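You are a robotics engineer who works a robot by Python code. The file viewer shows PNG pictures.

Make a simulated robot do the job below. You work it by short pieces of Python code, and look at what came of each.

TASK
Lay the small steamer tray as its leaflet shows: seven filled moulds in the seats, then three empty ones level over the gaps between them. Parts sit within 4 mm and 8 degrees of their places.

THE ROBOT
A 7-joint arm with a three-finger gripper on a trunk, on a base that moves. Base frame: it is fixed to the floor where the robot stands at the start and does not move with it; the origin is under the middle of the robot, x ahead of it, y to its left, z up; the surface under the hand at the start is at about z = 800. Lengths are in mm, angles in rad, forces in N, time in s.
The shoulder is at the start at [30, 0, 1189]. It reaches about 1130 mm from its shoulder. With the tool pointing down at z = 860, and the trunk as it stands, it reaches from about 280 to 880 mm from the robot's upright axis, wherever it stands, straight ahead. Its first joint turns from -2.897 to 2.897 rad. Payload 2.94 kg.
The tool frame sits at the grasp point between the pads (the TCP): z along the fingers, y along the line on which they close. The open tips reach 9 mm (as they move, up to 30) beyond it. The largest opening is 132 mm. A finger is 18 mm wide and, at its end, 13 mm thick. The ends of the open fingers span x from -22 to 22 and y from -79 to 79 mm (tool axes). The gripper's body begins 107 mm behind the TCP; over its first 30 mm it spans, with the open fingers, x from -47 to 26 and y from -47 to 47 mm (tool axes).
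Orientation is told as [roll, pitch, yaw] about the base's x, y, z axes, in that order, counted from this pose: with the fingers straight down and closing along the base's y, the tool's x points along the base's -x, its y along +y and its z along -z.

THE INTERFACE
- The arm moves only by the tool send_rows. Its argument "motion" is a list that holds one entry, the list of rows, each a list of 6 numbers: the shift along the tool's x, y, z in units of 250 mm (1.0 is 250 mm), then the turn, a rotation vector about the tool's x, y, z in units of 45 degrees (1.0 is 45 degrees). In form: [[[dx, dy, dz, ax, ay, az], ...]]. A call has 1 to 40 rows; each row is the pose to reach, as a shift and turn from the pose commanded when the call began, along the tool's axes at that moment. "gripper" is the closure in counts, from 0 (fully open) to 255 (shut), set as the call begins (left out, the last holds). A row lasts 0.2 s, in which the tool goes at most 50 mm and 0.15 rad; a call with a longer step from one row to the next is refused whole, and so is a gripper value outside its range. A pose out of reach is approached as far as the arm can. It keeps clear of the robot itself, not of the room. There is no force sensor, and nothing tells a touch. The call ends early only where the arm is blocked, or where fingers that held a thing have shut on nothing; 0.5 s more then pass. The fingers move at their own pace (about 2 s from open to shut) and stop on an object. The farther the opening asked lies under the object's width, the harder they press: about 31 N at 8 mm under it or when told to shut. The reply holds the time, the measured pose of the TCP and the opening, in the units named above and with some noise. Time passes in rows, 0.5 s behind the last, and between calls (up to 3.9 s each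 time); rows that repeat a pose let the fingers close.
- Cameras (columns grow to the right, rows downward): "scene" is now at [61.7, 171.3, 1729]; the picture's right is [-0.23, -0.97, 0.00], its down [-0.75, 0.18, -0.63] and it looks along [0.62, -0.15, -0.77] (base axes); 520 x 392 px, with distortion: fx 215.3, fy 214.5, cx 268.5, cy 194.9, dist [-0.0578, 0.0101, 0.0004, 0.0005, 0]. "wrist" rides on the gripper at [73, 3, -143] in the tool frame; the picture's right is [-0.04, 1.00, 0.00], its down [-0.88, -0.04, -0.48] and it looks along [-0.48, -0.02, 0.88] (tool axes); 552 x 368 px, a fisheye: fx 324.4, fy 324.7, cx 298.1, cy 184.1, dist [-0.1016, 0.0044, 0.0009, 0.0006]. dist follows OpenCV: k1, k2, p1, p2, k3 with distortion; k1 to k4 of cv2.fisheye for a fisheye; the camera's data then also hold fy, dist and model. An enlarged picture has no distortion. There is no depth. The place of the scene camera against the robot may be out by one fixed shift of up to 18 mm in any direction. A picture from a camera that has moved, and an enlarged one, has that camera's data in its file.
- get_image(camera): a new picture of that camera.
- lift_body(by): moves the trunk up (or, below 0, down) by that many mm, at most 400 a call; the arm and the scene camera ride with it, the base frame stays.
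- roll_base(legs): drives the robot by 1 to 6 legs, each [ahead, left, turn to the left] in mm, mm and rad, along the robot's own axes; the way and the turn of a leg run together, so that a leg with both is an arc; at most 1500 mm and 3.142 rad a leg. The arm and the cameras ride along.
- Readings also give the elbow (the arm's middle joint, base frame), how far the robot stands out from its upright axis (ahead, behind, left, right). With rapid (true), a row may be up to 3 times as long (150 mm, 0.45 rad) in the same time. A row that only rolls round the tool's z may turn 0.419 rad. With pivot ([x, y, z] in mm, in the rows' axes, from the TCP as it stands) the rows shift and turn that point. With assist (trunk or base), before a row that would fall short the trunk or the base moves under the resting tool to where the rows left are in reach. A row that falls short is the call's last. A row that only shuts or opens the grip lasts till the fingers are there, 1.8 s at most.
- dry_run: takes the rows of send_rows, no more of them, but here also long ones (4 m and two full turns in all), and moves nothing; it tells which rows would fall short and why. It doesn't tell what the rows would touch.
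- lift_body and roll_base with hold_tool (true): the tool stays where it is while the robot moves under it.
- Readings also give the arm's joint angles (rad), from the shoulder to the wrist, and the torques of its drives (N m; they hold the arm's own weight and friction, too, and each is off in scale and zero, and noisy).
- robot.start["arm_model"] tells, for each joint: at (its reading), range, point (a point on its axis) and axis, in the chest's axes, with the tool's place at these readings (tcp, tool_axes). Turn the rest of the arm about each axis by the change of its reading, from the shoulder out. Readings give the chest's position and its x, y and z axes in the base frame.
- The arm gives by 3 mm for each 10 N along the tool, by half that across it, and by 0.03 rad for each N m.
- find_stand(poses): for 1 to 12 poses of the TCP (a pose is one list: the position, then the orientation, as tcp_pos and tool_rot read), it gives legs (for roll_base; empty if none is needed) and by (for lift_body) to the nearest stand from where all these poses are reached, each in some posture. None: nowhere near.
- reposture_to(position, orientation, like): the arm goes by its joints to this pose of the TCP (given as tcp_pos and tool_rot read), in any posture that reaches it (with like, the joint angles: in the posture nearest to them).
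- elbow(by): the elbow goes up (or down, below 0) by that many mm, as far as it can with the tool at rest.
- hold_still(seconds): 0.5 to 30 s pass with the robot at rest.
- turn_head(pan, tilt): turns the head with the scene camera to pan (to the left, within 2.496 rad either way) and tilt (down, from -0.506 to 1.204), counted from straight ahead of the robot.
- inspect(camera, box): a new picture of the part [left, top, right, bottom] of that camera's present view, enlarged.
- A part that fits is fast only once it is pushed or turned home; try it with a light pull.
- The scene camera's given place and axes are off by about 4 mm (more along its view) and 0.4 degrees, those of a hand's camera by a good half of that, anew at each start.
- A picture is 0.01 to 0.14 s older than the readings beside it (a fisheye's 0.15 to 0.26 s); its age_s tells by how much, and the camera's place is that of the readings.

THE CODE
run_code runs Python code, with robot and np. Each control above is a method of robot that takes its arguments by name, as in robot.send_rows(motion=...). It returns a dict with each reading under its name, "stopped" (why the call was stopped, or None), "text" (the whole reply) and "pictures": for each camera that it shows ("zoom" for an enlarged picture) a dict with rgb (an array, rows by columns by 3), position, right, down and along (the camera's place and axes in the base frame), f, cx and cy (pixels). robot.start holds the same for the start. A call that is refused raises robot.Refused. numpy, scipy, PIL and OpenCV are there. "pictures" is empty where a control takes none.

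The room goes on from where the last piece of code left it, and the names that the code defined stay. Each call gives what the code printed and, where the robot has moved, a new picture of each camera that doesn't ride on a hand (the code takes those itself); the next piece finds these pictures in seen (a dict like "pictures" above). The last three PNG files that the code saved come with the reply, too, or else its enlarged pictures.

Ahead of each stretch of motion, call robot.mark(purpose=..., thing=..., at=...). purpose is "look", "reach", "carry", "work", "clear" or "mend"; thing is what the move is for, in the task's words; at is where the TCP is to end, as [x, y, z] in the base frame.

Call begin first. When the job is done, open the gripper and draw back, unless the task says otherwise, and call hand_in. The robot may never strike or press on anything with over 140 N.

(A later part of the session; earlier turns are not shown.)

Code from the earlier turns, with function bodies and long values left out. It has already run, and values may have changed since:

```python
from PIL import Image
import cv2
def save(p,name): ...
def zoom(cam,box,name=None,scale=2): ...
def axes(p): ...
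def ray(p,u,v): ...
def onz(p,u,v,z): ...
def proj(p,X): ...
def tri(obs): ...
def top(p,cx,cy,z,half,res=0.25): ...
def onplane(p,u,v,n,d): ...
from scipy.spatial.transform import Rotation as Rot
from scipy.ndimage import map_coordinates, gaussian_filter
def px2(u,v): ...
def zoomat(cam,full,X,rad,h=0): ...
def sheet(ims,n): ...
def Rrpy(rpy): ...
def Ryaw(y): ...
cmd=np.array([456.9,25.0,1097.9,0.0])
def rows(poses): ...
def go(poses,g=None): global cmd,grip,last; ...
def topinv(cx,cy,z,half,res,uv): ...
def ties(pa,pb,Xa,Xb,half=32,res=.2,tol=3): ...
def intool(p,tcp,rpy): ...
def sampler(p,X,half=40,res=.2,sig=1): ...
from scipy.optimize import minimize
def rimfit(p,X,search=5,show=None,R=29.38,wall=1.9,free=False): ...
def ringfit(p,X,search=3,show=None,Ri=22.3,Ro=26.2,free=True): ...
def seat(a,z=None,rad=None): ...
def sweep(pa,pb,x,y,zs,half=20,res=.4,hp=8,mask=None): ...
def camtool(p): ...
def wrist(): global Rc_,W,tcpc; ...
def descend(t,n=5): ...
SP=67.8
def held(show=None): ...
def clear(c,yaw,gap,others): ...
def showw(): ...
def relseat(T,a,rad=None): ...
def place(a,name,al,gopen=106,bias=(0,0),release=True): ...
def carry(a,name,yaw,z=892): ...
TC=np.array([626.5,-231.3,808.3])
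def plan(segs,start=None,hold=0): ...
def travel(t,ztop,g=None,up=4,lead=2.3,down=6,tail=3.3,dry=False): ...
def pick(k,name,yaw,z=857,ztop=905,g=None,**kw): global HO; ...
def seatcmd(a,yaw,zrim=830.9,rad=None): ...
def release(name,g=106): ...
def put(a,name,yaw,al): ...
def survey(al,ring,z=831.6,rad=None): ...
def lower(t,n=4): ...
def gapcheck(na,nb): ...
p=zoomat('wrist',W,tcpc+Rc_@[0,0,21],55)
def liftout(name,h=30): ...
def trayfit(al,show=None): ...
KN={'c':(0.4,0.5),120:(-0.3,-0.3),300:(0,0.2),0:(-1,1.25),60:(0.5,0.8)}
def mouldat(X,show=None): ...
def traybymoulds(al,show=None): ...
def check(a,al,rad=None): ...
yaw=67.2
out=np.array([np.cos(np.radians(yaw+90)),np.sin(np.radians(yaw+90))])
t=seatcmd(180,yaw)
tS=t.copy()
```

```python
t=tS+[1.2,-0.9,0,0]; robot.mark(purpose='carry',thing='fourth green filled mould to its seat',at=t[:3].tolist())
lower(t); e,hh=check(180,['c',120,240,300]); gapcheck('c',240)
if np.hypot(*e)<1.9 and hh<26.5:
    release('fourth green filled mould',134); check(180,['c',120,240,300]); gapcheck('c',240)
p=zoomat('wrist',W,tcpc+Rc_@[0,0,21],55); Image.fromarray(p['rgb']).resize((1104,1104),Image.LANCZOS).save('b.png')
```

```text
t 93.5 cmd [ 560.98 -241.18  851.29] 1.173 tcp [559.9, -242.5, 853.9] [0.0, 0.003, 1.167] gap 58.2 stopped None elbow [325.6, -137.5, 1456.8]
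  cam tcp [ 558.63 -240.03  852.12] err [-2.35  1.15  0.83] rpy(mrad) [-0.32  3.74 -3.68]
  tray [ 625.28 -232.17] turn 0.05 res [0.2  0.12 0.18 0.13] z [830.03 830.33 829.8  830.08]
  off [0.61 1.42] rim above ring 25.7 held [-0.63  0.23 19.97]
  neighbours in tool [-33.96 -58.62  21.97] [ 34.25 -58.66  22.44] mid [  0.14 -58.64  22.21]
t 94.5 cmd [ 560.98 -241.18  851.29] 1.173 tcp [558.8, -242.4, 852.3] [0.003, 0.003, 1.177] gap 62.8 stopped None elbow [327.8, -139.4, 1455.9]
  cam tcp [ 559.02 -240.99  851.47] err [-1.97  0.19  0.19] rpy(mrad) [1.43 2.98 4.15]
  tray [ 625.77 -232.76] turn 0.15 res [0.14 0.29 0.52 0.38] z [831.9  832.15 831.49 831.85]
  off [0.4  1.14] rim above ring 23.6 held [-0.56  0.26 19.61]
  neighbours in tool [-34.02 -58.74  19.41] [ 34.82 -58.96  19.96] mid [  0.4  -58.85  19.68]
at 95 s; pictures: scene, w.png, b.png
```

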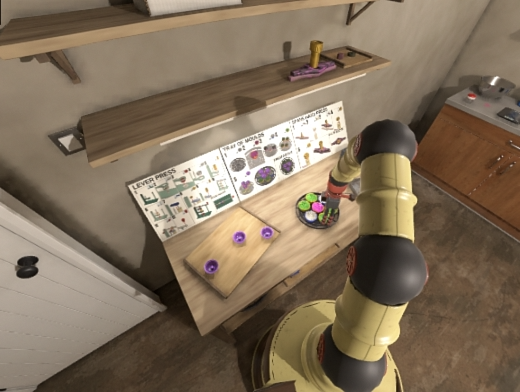

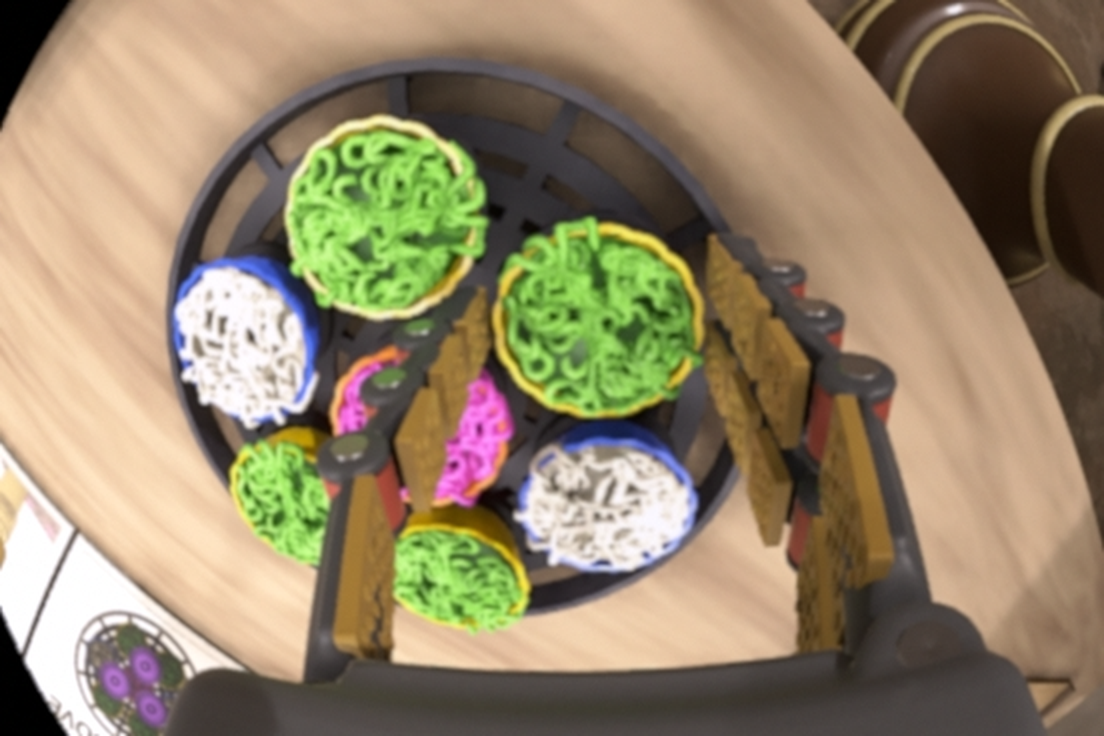

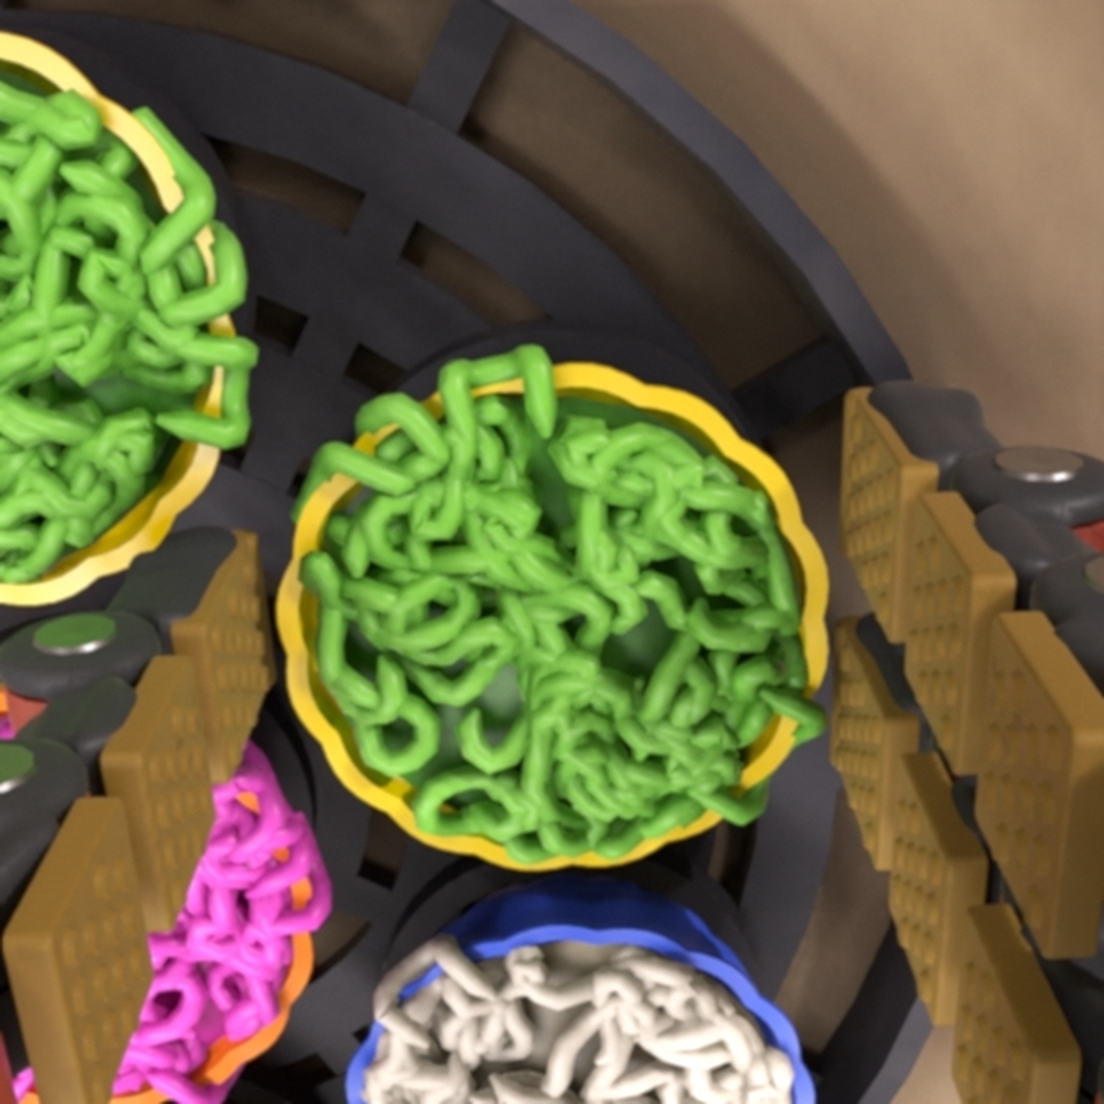

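```python
liftout('fourth green filled mould'); wrist(); KN[180]=(0.4,1.1); ims=[]
T=traybymoulds(['c',0,60,120,180,240,300],ims); sheet(ims,4).save('s.png')
zz=[mouldat(np.r_[(TC if a=='c' else seat(a))[:2],832])[2] for a in('c',180,240,300)]
assert np.ptp(zz)<2.5
pick('p1','first empty mould',48,g=106,up=3,lead=0)
RG=SP/np.sqrt(3); TCc=np.array([628.0,-231.8])
def putp(a,name,yaw,al,zrim=861.0):
    t=seatcmd(a,yaw,zrim,RG); robot.mark(purpose='carry',thing=name+' onto the gap',at=t[:3].tolist())
    travel(t,936,up=5,lead=2.3,down=8,tail=5.3); return check(a,al,RG)
putp(90,'first empty mould',35,[120,180,240])
_=zoom('scene',[298,188,334,224],'c.png')
```

```text
t 95.6 cmd [ 560.98 -241.18  881.29] 1.173 tcp [558.4, -241.4, 883.9] [0.003, 0.003, 1.177] gap 62.8 stopped None elbow [315.2, -127.7, 1474.5]
  cam tcp [ 558.18 -240.    883.25] err [-2.8   1.18  1.96] rpy(mrad) [0.01 1.97 5.35]
  tray [ 626.2  -233.06] turn 0.08 res [0.15 0.26 0.72 0.44 0.15 0.45 0.16] z [833.65 833.9  833.63 834.23 833.71 833.26 833.17]
t 99.5 cmd [544.32  54.75 857.  ] 0.838 tcp [542.4, 53.4, 858.5] [-0.002, 0.003, 0.838] gap 76.9 stopped None elbow [320.1, 29.6, 1482.4]
  cam tcp [543.35  55.31 858.07] err [-0.97  0.56  1.07] rpy(mrad) [-3.84  3.28 -0.22]
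  mould in tool [-0.24 -0.46 21.47]
t 101.2 cmd [544.32  54.75 857.  ] 0.838 tcp [541.9, 53.8, 858.2] [-0.002, 0.005, 0.838] gap 58.7 stopped None elbow [322.6, 32.8, 1486.2]
  cam tcp [542.74  55.19 856.66] err [-1.57  0.44 -0.34] rpy(mrad) [-4.13  3.41  2.11]
  held [-0.52  0.12 21.06]
t 105.0 cmd [ 622.63 -193.31  882.06] 0.611 tcp [621.6, -196.2, 884.8] [-0.001, 0.005, 0.615] gap 58.7 stopped None elbow [343.6, -102.6, 1457.8]
  cam tcp [ 621.03 -194.    883.24] err [-1.6  -0.69  1.18] rpy(mrad) [-0.2   3.49  5.02]
  tray [ 626.34 -231.92] turn 0.2 res [0.2  0.18 0.38] z [832.78 831.22 831.52]
  off [ 0.07 -0.53] rim above ring 54.3 held [-0.51  0.14 21.01]
at 105 s; pictures: scene, s.png, w.png, c.png
```

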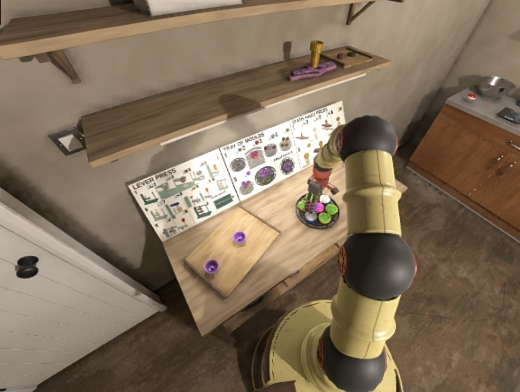

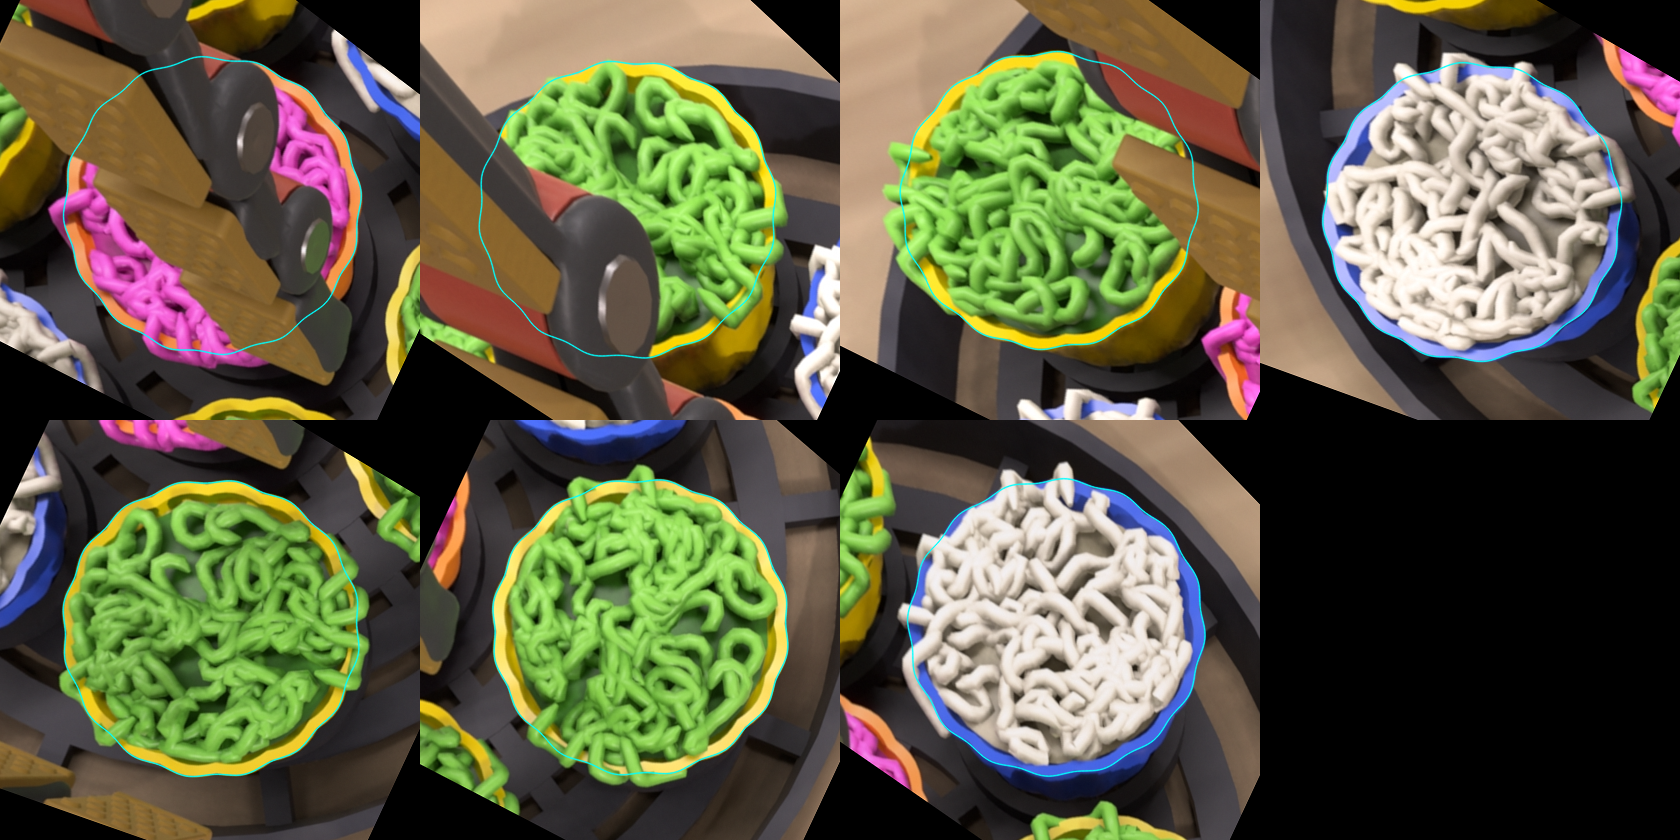

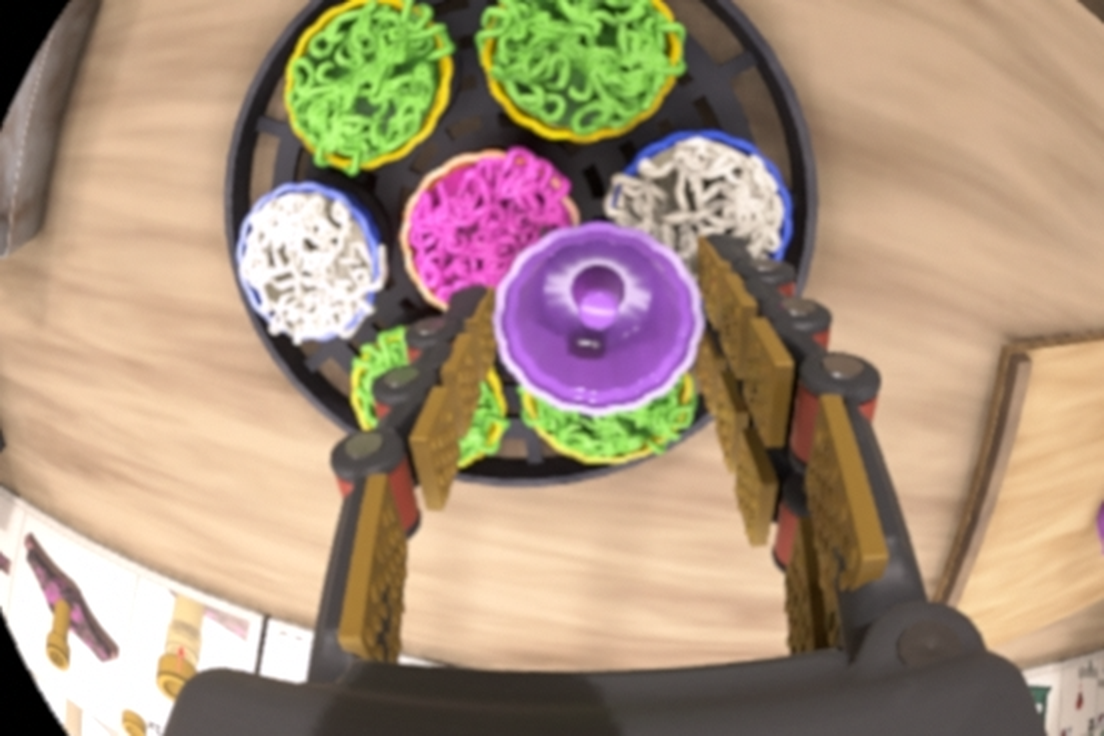

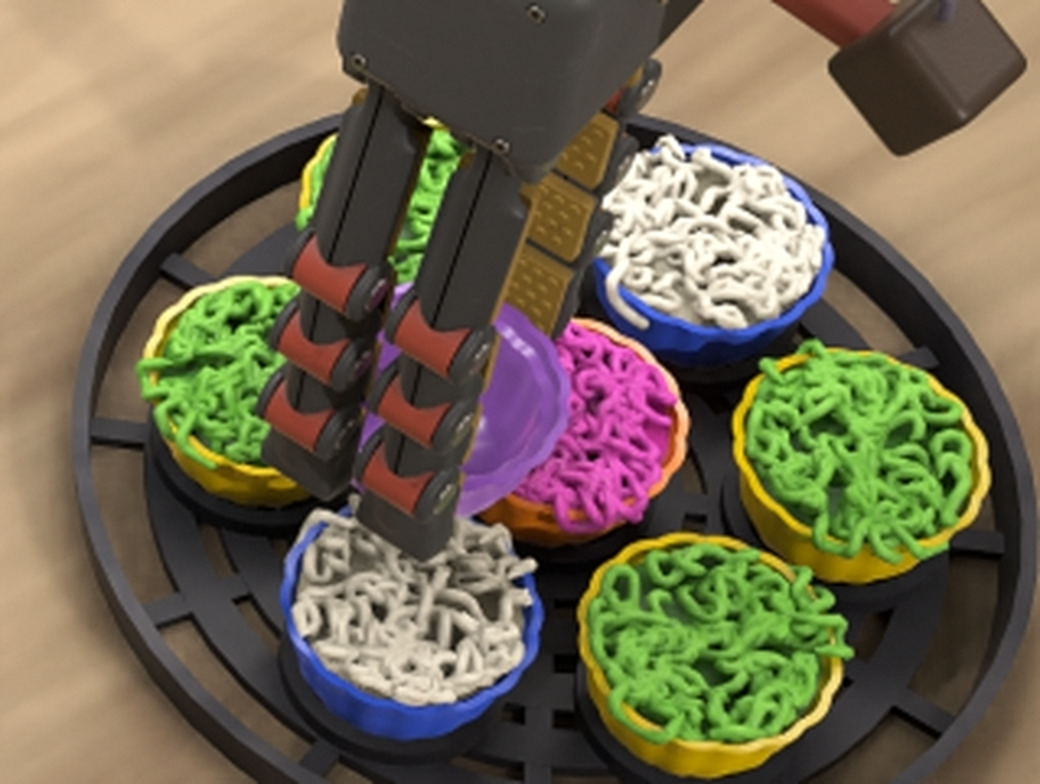

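```python
release('first empty mould'); check(90,['c',120,180,240,300],RG)
def rim3d(p,X0):
    # full pose of a rim: centre and tilt, from its fluted outline
    lab=gaussian_filter(cv2.cvtColor(np.asarray(p['rgb']).astype(np.uint8),cv2.COLOR_RGB2LAB).astype(float),(1.2,1.2,0))
    th=np.linspace(0,2*np.pi,384,endpoint=False)
    def s(q,r):
        Pp=np.c_[r*np.cos(th),r*np.sin(th),0*th]@Rot.from_rotvec([q[3]/30,q[4]/30,0]).as_matrix().T+q[:3]; uv=proj(p,Pp)
        return np.stack([map_coordinates(lab[...,i],[uv[:,1],uv[:,0]],order=1) for i in range(3)],-1)
    def sc(q):
        r=29.25+.37*np.cos(16*th+q[5]); return -sum(w*np.sqrt(np.linalg.norm(s(q,r0+.4)-s(q,r0-.4),axis=1)+1).mean() for r0,w in((r,1),(r-1.9,.5)))
    ph=min(np.linspace(0,2*np.pi,12,endpoint=False),key=lambda f:sc(np.r_[X0,0,0,f])); x0=np.r_[X0,0,0,ph]
    q=minimize(sc,x0,method='Nelder-Mead',options={'initial_simplex':np.vstack([x0,x0+.7*np.eye(6)]),'xatol':.02,'fatol':1e-4,'maxiter':1500}).x
    return q[:3],np.degrees(np.hypot(q[3],q[4])/30)
h=held()[0]; print(rim3d(zoomat('wrist',W,h,40),h))
_=zoom('scene',[298,188,334,224],'c.png')
```

```text
t 106.6 cmd [ 622.63 -193.31  882.06] 0.611 tcp [619.9, -195.1, 883.3] [0.001, 0.005, 0.615] gap 77.3 stopped None elbow [345.7, -106.5, 1457.0]
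  cam tcp [ 621.74 -193.37  883.44] err [-0.88 -0.05  1.38] rpy(mrad) [0.26 3.46 6.25]
  tray [ 626.63 -231.94] turn 0.21 res [0.1  0.26 0.09 0.45 0.22] z [832.91 833.3  832.32 832.89 832.93]
  off [ 0.04 -0.91] rim above ring 54.2 held [ 0.47 -0.44 19.95]
(array([ 621.59, -194.  ,  863.37]), np.float64(0.4000105748592771))
at 107 s; pictures: scene, w.png, c.png
```

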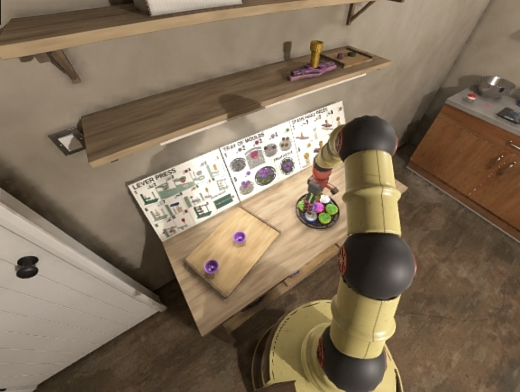

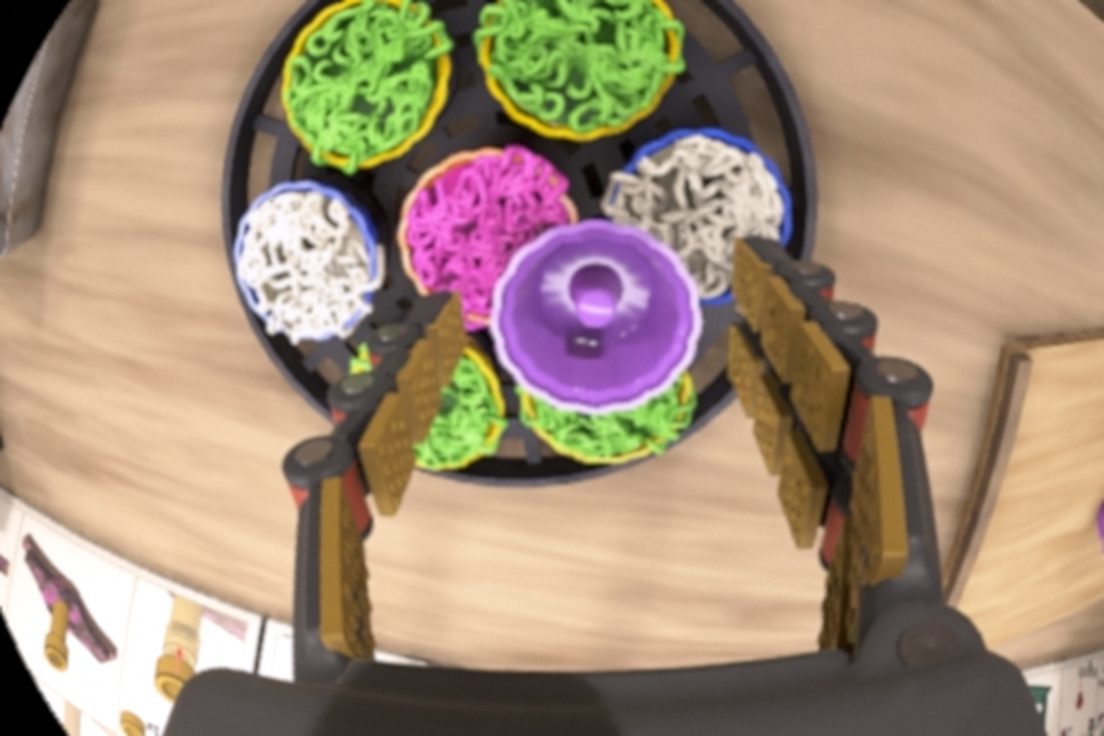

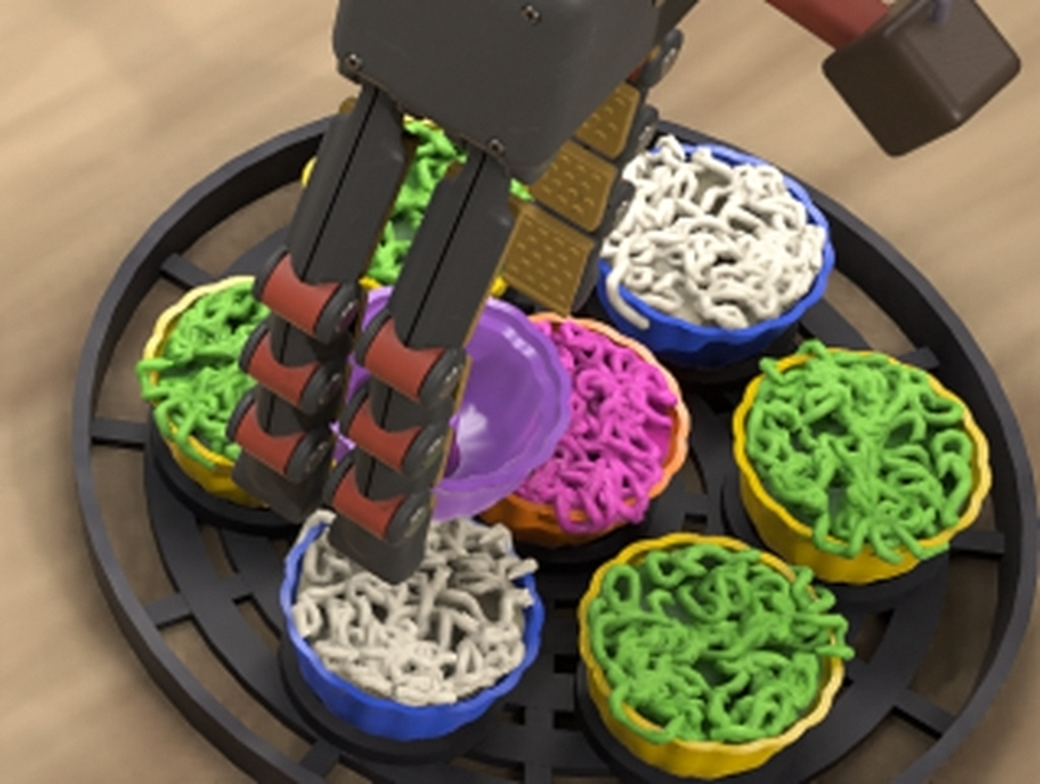

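```python
A0=7.4; TCc=np.array([628.0,-231.5])
pick('p2','second empty mould',34,ztop=922,down=7,tail=3.6)
e,hh=putp(210,'second empty mould',33,[180,240,300,0],862.0)
if np.hypot(*e)<2.0 and hh<57:
    release('second empty mould'); check(210,[180,240,300,0],RG)
    h=held()[0]; print(rim3d(zoomat('wrist',W,h,40),h))
_=zoom('scene',[298,188,334,224],'c.png')
```

```text
t 111.4 cmd [551.35 182.72 857.  ] 0.593 tcp [549.3, 181.2, 858.0] [-0.003, 0.0, 0.599] gap 77.3 stopped None elbow [320.0, 103.4, 1471.4]
  cam tcp [550.26 183.77 858.35] err [-1.09  1.04  1.35] rpy(mrad) [-4.67  0.83  6.09]
  mould in tool [ 0.25 -1.39 21.76]
t 112.9 cmd [551.35 182.72 857.  ] 0.593 tcp [549.1, 181.4, 858.3] [-0.004, 0.005, 0.597] gap 58.4 stopped None elbow [320.0, 103.4, 1471.4]
  cam tcp [549.86 184.04 857.95] err [-1.5   1.32  0.95] rpy(mrad) [-5.84  3.65  5.22]
  held [-0.38  0.11 21.5 ]
t 117.9 cmd [ 596.61 -255.52  883.5 ] 0.576 tcp [593.8, -259.3, 885.4] [-0.002, 0.002, 0.58] gap 58.4 stopped None elbow [331.7, -138.3, 1457.5]
  cam tcp [ 594.66 -257.1   883.9 ] err [-1.95 -1.58  0.4 ] rpy(mrad) [-0.88  2.67  5.06]
  tray [ 626.   -232.56] turn -0.02 res [0.33 0.46 0.15 0.14] z [831.09 831.61 831.93 832.63]
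  off [ 0.09 -0.45] rim above ring 54.1 held [-0.51  0.11 21.6 ]
t 120.0 cmd [ 596.61 -255.52  883.5 ] 0.576 tcp [595.1, -256.8, 884.7] [0.0, 0.003, 0.574] gap 77.4 stopped None elbow [329.0, -138.2, 1461.7]
  cam tcp [ 594.7  -254.94  884.24] err [-1.91  0.58  0.74] rpy(mrad) [-1.29  2.22 -1.58]
  tray [ 626.22 -231.85] turn 0.14 res [0.16 0.48 0.54 0.04] z [832.84 832.58 833.64 833.62]
  off [ 0.69 -0.22] rim above ring 53.9 held [-0.5  -1.43 20.74]
(array([ 595.91, -255.89,  863.3 ]), np.float64(0.25585593866421275))
at 120 s; pictures: scene, w.png, c.png
```

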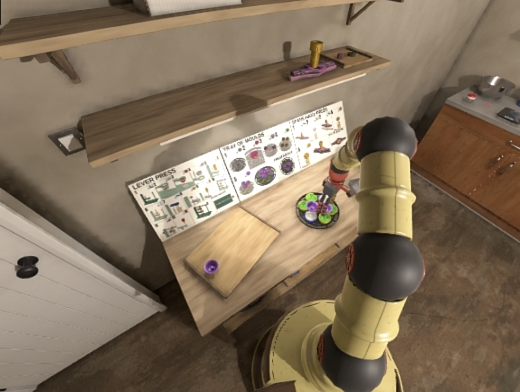

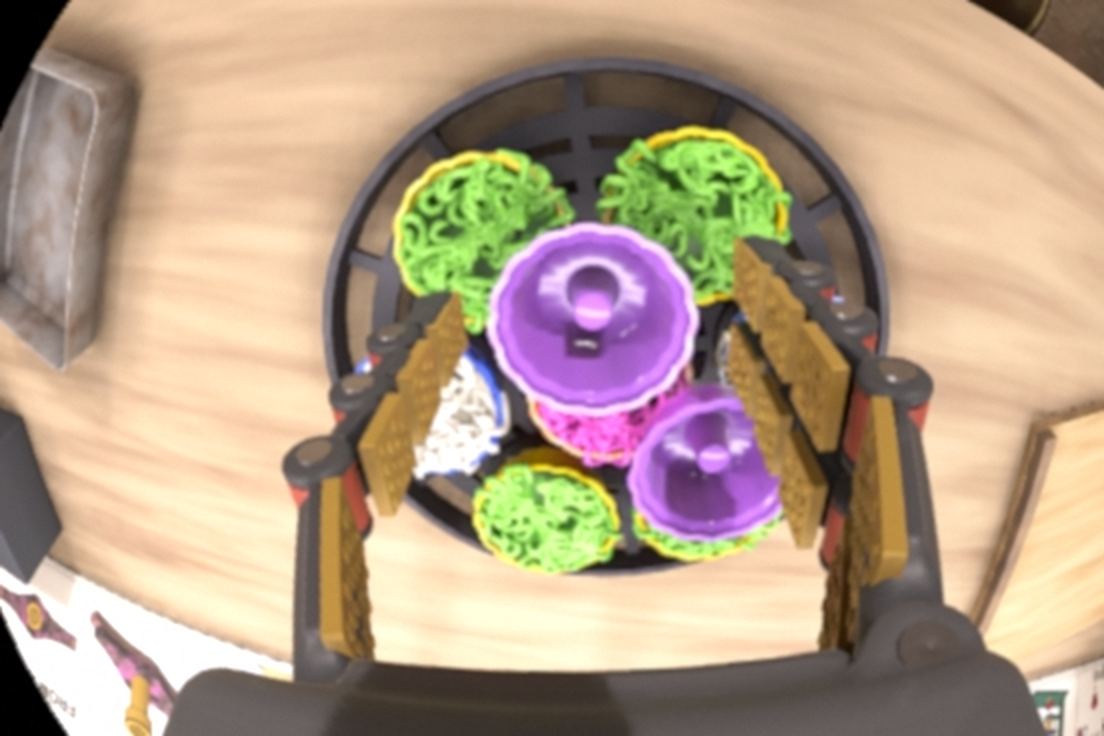

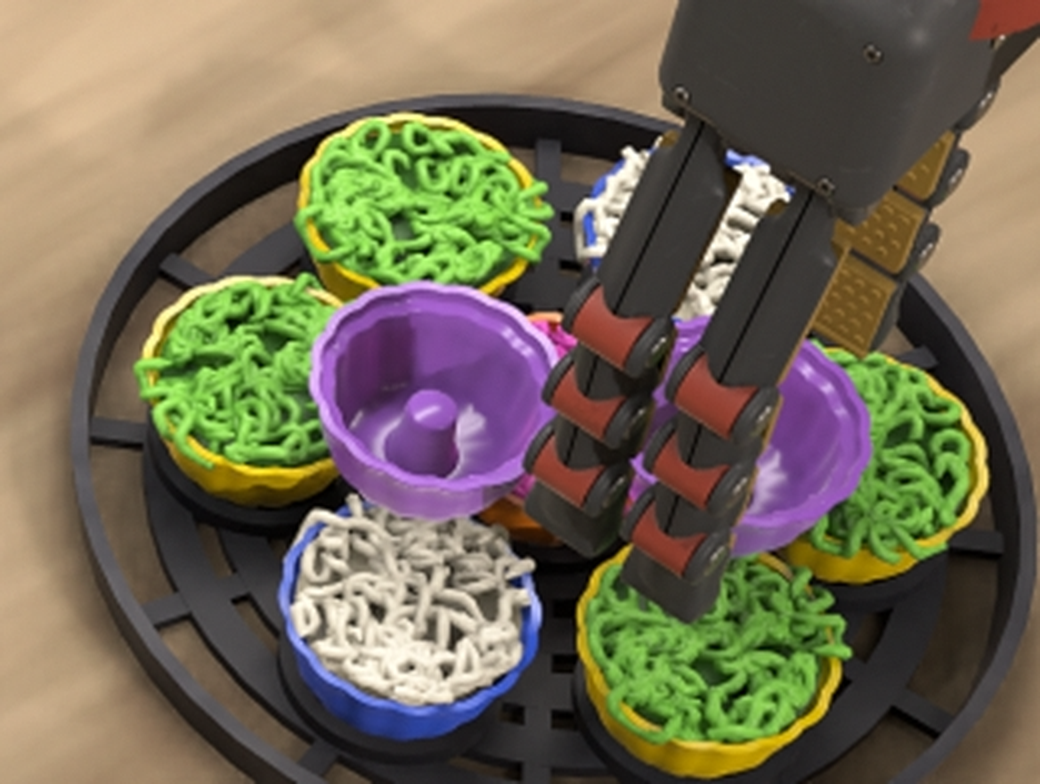

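```python
pick('p3','third empty mould',-22,ztop=923,down=7,tail=3.6)
e,hh=putp(330,'third empty mould',-25,[240,300,0,60],862.3)
if np.hypot(*e)<2.0 and hh<57:
    release('third empty mould'); check(330,[240,300,0,60],RG)
    h=held()[0]; print(rim3d(zoomat('wrist',W,h,40),h))
_=zoom('scene',[298,188,334,224],'c.png')
```

```text
t 126.3 cmd [441.13 318.75 857.  ] -0.384 tcp [439.0, 316.8, 857.4] [0.001, -0.004, -0.385] gap 77.4 stopped None elbow [262.4, 181.6, 1487.3]
  cam tcp [440.47 317.17 857.46] err [-0.66 -1.58  0.46] rpy(mrad) [-2.1  -2.07 -0.57]
  mould in tool [ 0.23  0.07 20.86]
t 127.2 cmd [441.13 318.75 857.  ] -0.384 tcp [438.9, 316.9, 857.6] [0.0, -0.002, -0.385] gap 57.7 stopped None elbow [262.4, 181.6, 1487.3]
  cam tcp [440.42 317.34 857.72] err [-0.71 -1.41  0.72] rpy(mrad) [-3.31 -1.45 -0.54]
  held [ 0.85  0.3  21.26]
t 133.8 cmd [ 664.89 -246.95  883.56] -0.436 tcp [663.0, -248.4, 885.8] [0.002, -0.002, -0.435] gap 57.7 stopped None elbow [365.1, -132.3, 1428.7]
  cam tcp [ 663.51 -247.62  884.01] err [-1.38 -0.67  0.46] rpy(mrad) [-1.36 -2.82  2.5 ]
  tray [ 627.12 -232.35] turn 0.11 res [0.86 0.83 0.5  0.8 ] z [831.34 833.03 833.29 831.49]
  off [-0.51  0.06] rim above ring 54.3 held [ 0.87  0.04 21.08]
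t 134.8 cmd [ 664.89 -246.95  883.56] -0.436 tcp [662.8, -247.4, 885.1] [0.002, 0.0, -0.435] gap 76.7 stopped None elbow [365.1, -132.3, 1428.7]
  cam tcp [ 663.09 -247.04  883.97] err [-1.8  -0.1   0.41] rpy(mrad) [-0.86 -0.92  2.4 ]
  tray [ 627.05 -232.28] turn -0.05 res [0.63 0.74 0.44 0.65] z [832.22 833.11 832.84 831.2 ]
  off [-1.01  0.8 ] rim above ring 53.4 held [ 1.06  0.07 21.66]
(array([ 662.25, -246.55,  862.22]), np.float64(0.49370104867245296))
at 135 s; pictures: scene, w.png, c.png
```

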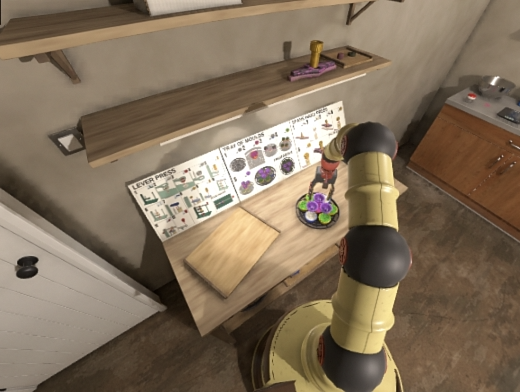

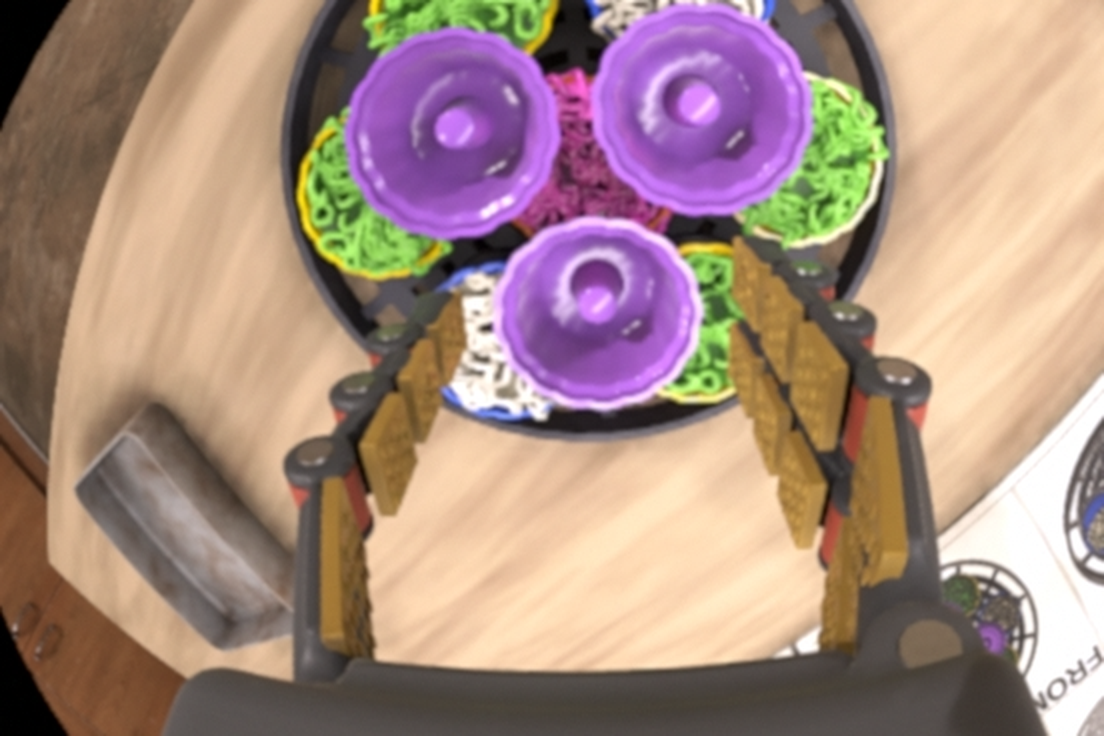

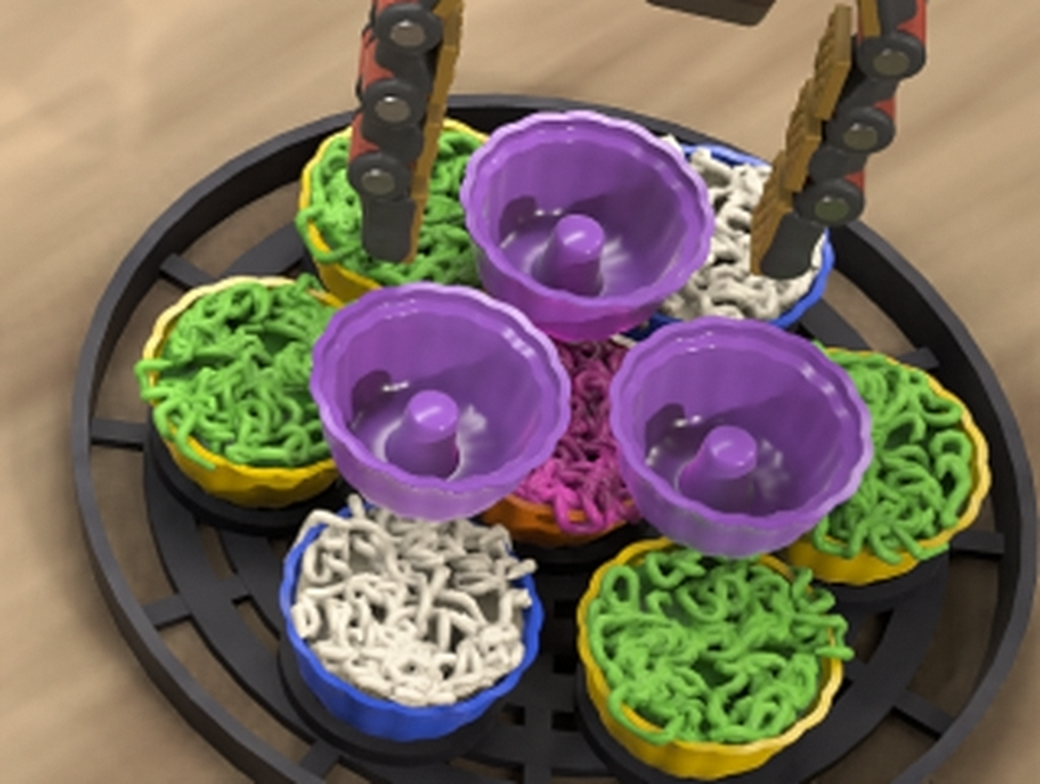

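```python
t=cmd+[-25,10,115,0]; robot.mark(purpose='clear',thing='laid steamer tray',at=t[:3].tolist())
go(plan([([0,0,115,0],0,8,'mj'),([-25,10,0,0],3,4.5,'mj')]),0); wrist(); showw()
pt=zoomat('wrist',W,np.r_[TC[:2],816],125)
best=[]
c,r,_=None,None,None
im,s=sampler(pt,np.r_[TC[:2],815.5],130,.3,1.2); th=np.linspace(0,2*np.pi,360,endpoint=False); C,S=np.cos(th),np.sin(th)
f=lambda q:-np.tanh((s(q[0]+C*(q[2]+.8),q[1]+S*(q[2]+.8))-s(q[0]+C*(q[2]-.8),q[1]+S*(q[2]-.8)))[:,0]/60).mean()
q0=min(([TC[0]+a,TC[1]+b,R] for a in range(-3,4) for b in range(-3,4) for R in range(110,119)),key=f); q=minimize(f,q0,method='Nelder-Mead',options={'initial_simplex':np.vstack([q0,q0+.5*np.eye(3)])}).x; print('tray rim',q)
T=(np.r_[q[:2],808.3],0.0); ims=[]
for a,rad,z in [(a,None,832) for a in range(0,360,60)]+[(a,RG,862.5) for a in(90,210,330)]:
    X=np.r_[relseat(T,a,rad),z]; p=zoomat('wrist',W,X,42); c,_,_=rimfit(p,X,search=4,show=ims,R=29.25)
    print(a,'off',c[:2]-X[:2], ('z, tilt',)+tuple(np.round([rim3d(p,c)[0][2],rim3d(p,c)[1]],1)))
sheet(ims,3).save('s.png'); Image.fromarray(pt['rgb']).resize((1104,1104),Image.LANCZOS).save('b.png')
_=zoom('scene',[294,186,344,232],'c.png')
```

```text
t 136.9 cmd [ 639.89 -236.95  998.56] -0.436 tcp [638.0, -238.8, 998.8] [-0.001, 0.002, -0.435] gap 131.7 stopped None elbow [312.3, -110.4, 1499.6]
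  cam tcp [ 638.62 -238.61  998.76] err [-1.27 -1.67  0.2 ] rpy(mrad) [-1.87  0.57  1.95]
tray rim [ 626.94 -233.86  112.99]
0 off [-0.03  1.31] ('z, tilt', np.float64(832.3), np.float64(1.0))
60 off [1.77 0.75] ('z, tilt', np.float64(832.8), np.float64(0.7))
120 off [-0.25  0.17] ('z, tilt', np.float64(833.0), np.float64(1.9))
180 off [0.41 0.98] ('z, tilt', np.float64(832.0), np.float64(3.6))
240 off [ 0.57 -0.92] ('z, tilt', np.float64(833.7), np.float64(1.1))
300 off [ 0.39 -0.3 ] ('z, tilt', np.float64(839.6), np.float64(2.3))
90 off [ 0.35 -0.83] ('z, tilt', np.float64(863.1), np.float64(0.6))
210 off [ 0.87 -0.67] ('z, tilt', np.float64(863.4), np.float64(0.5))
330 off [-0.31  0.7 ] ('z, tilt', np.float64(863.3), np.float64(0.3))
at 137 s; pictures: scene, s.png, b.png, c.png
```

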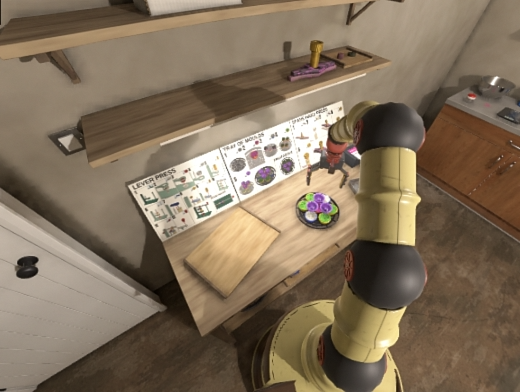

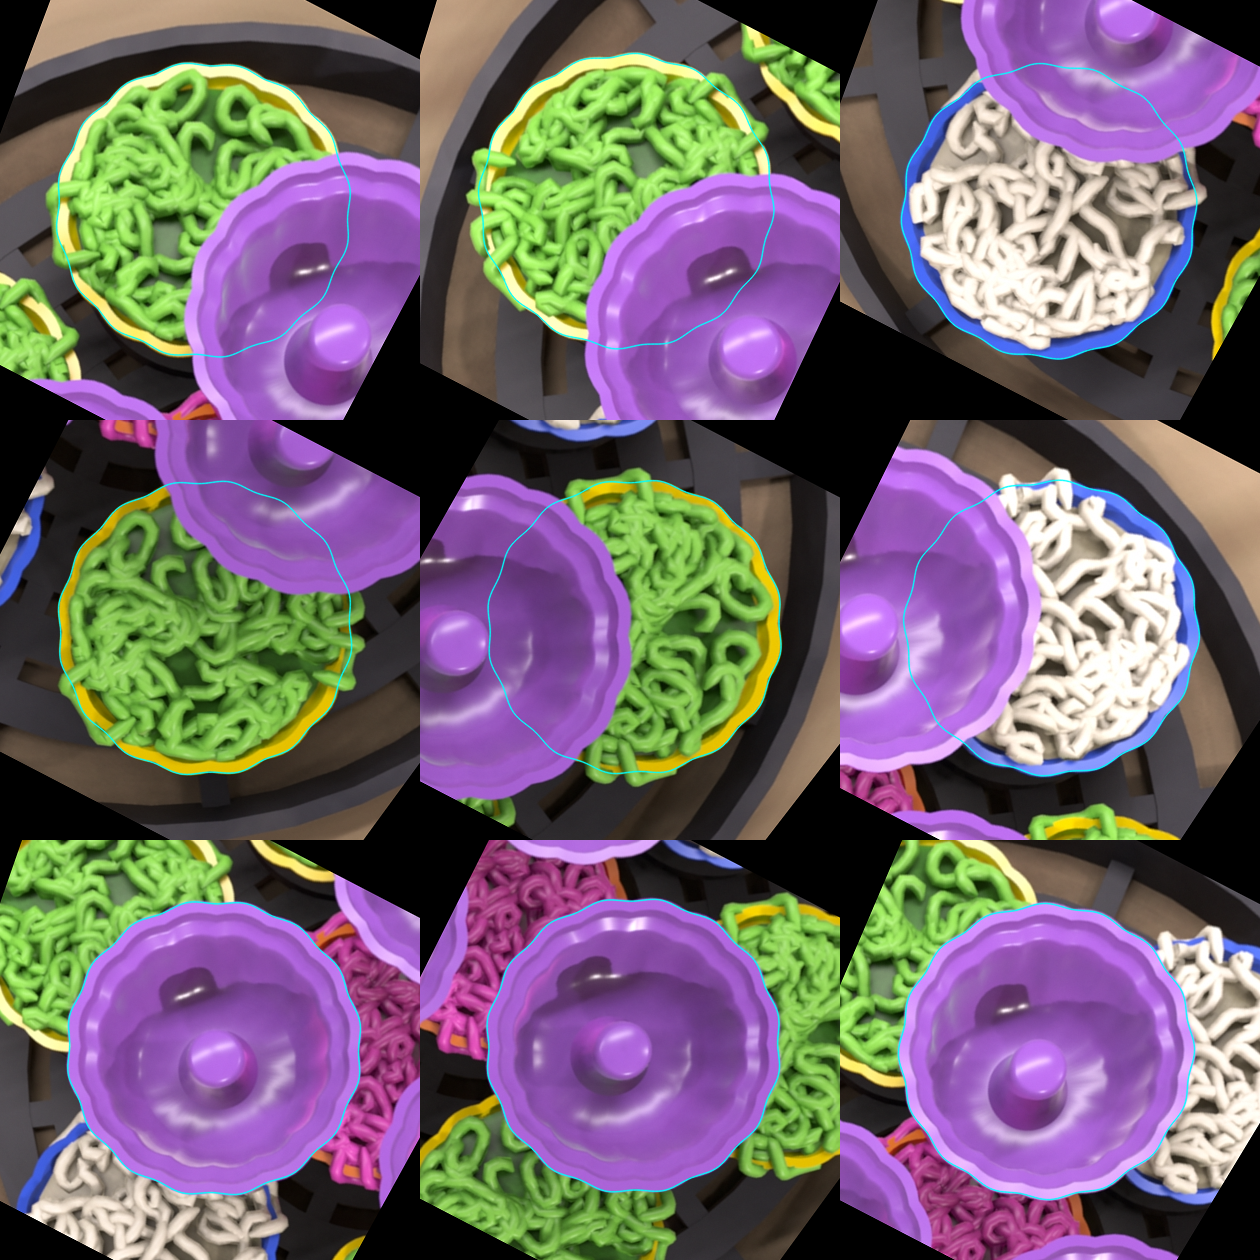

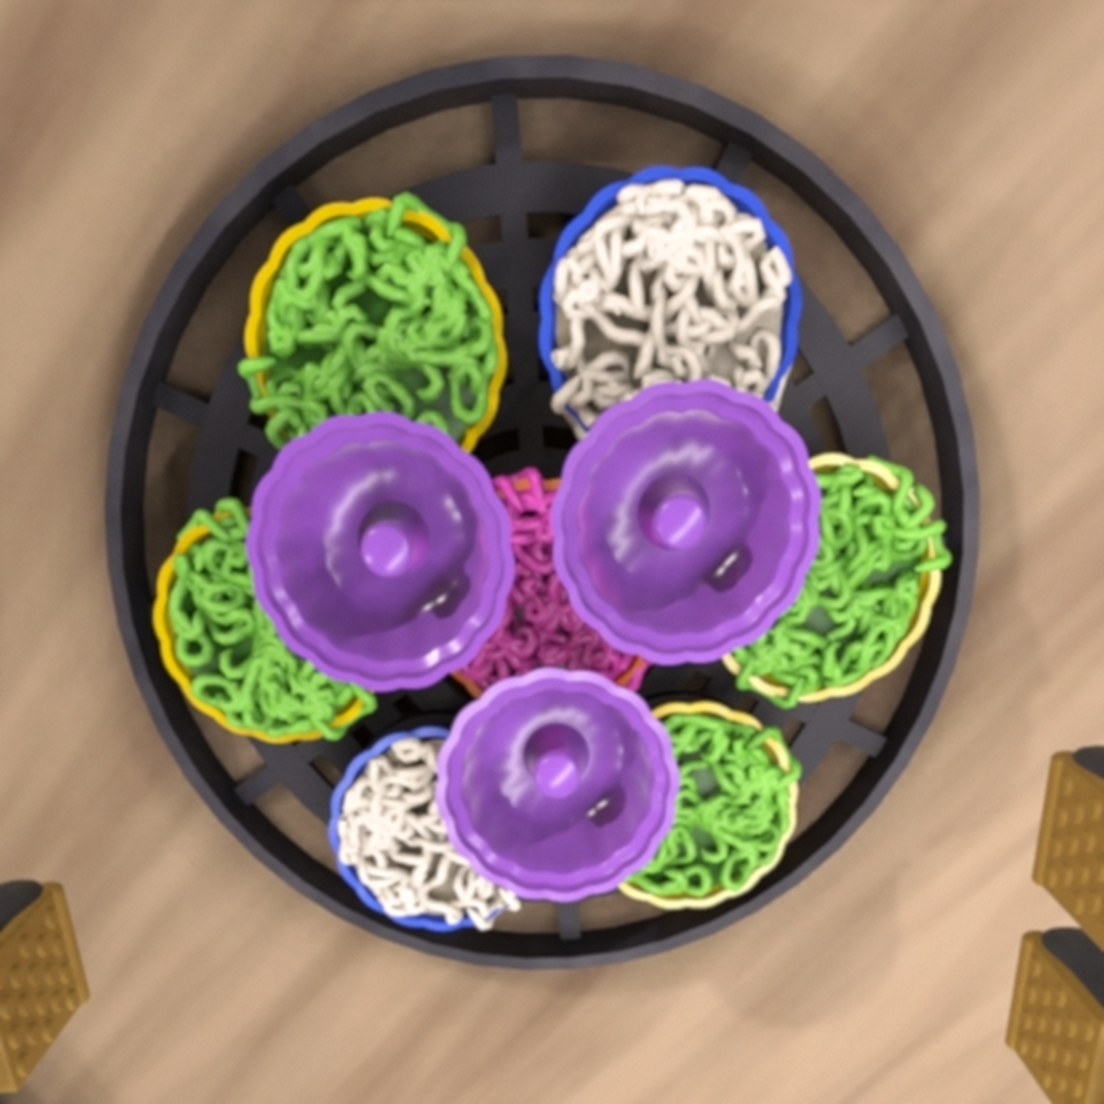

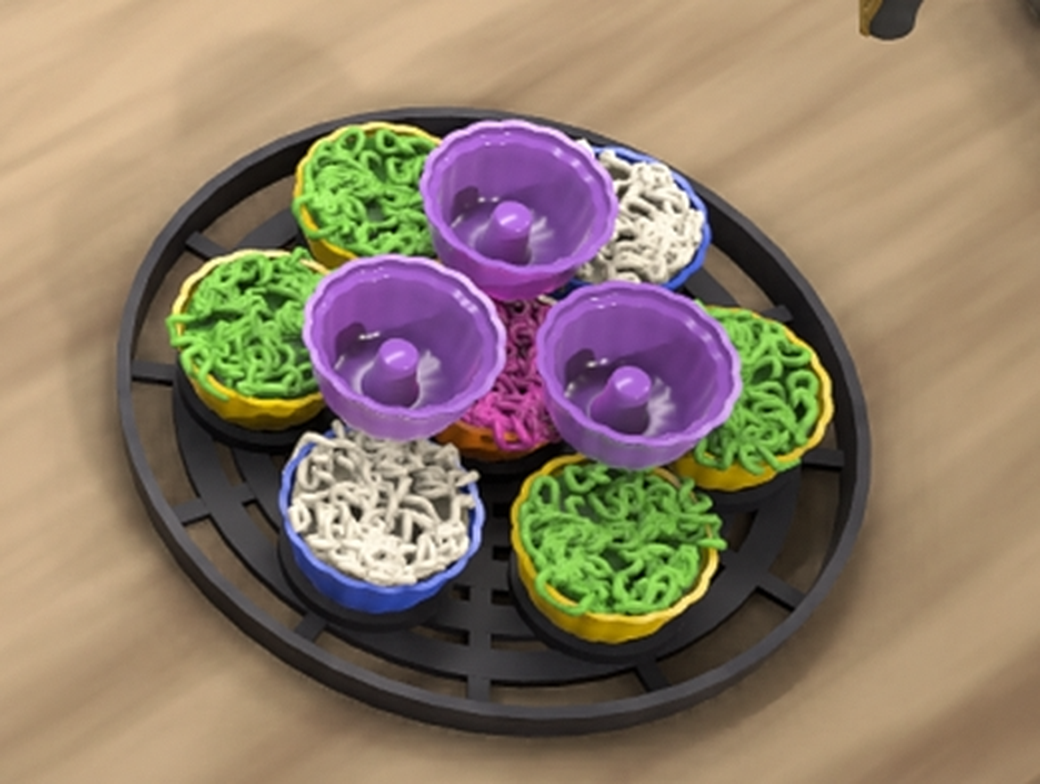

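Request:
hand_in()

```text
Handed in.
```

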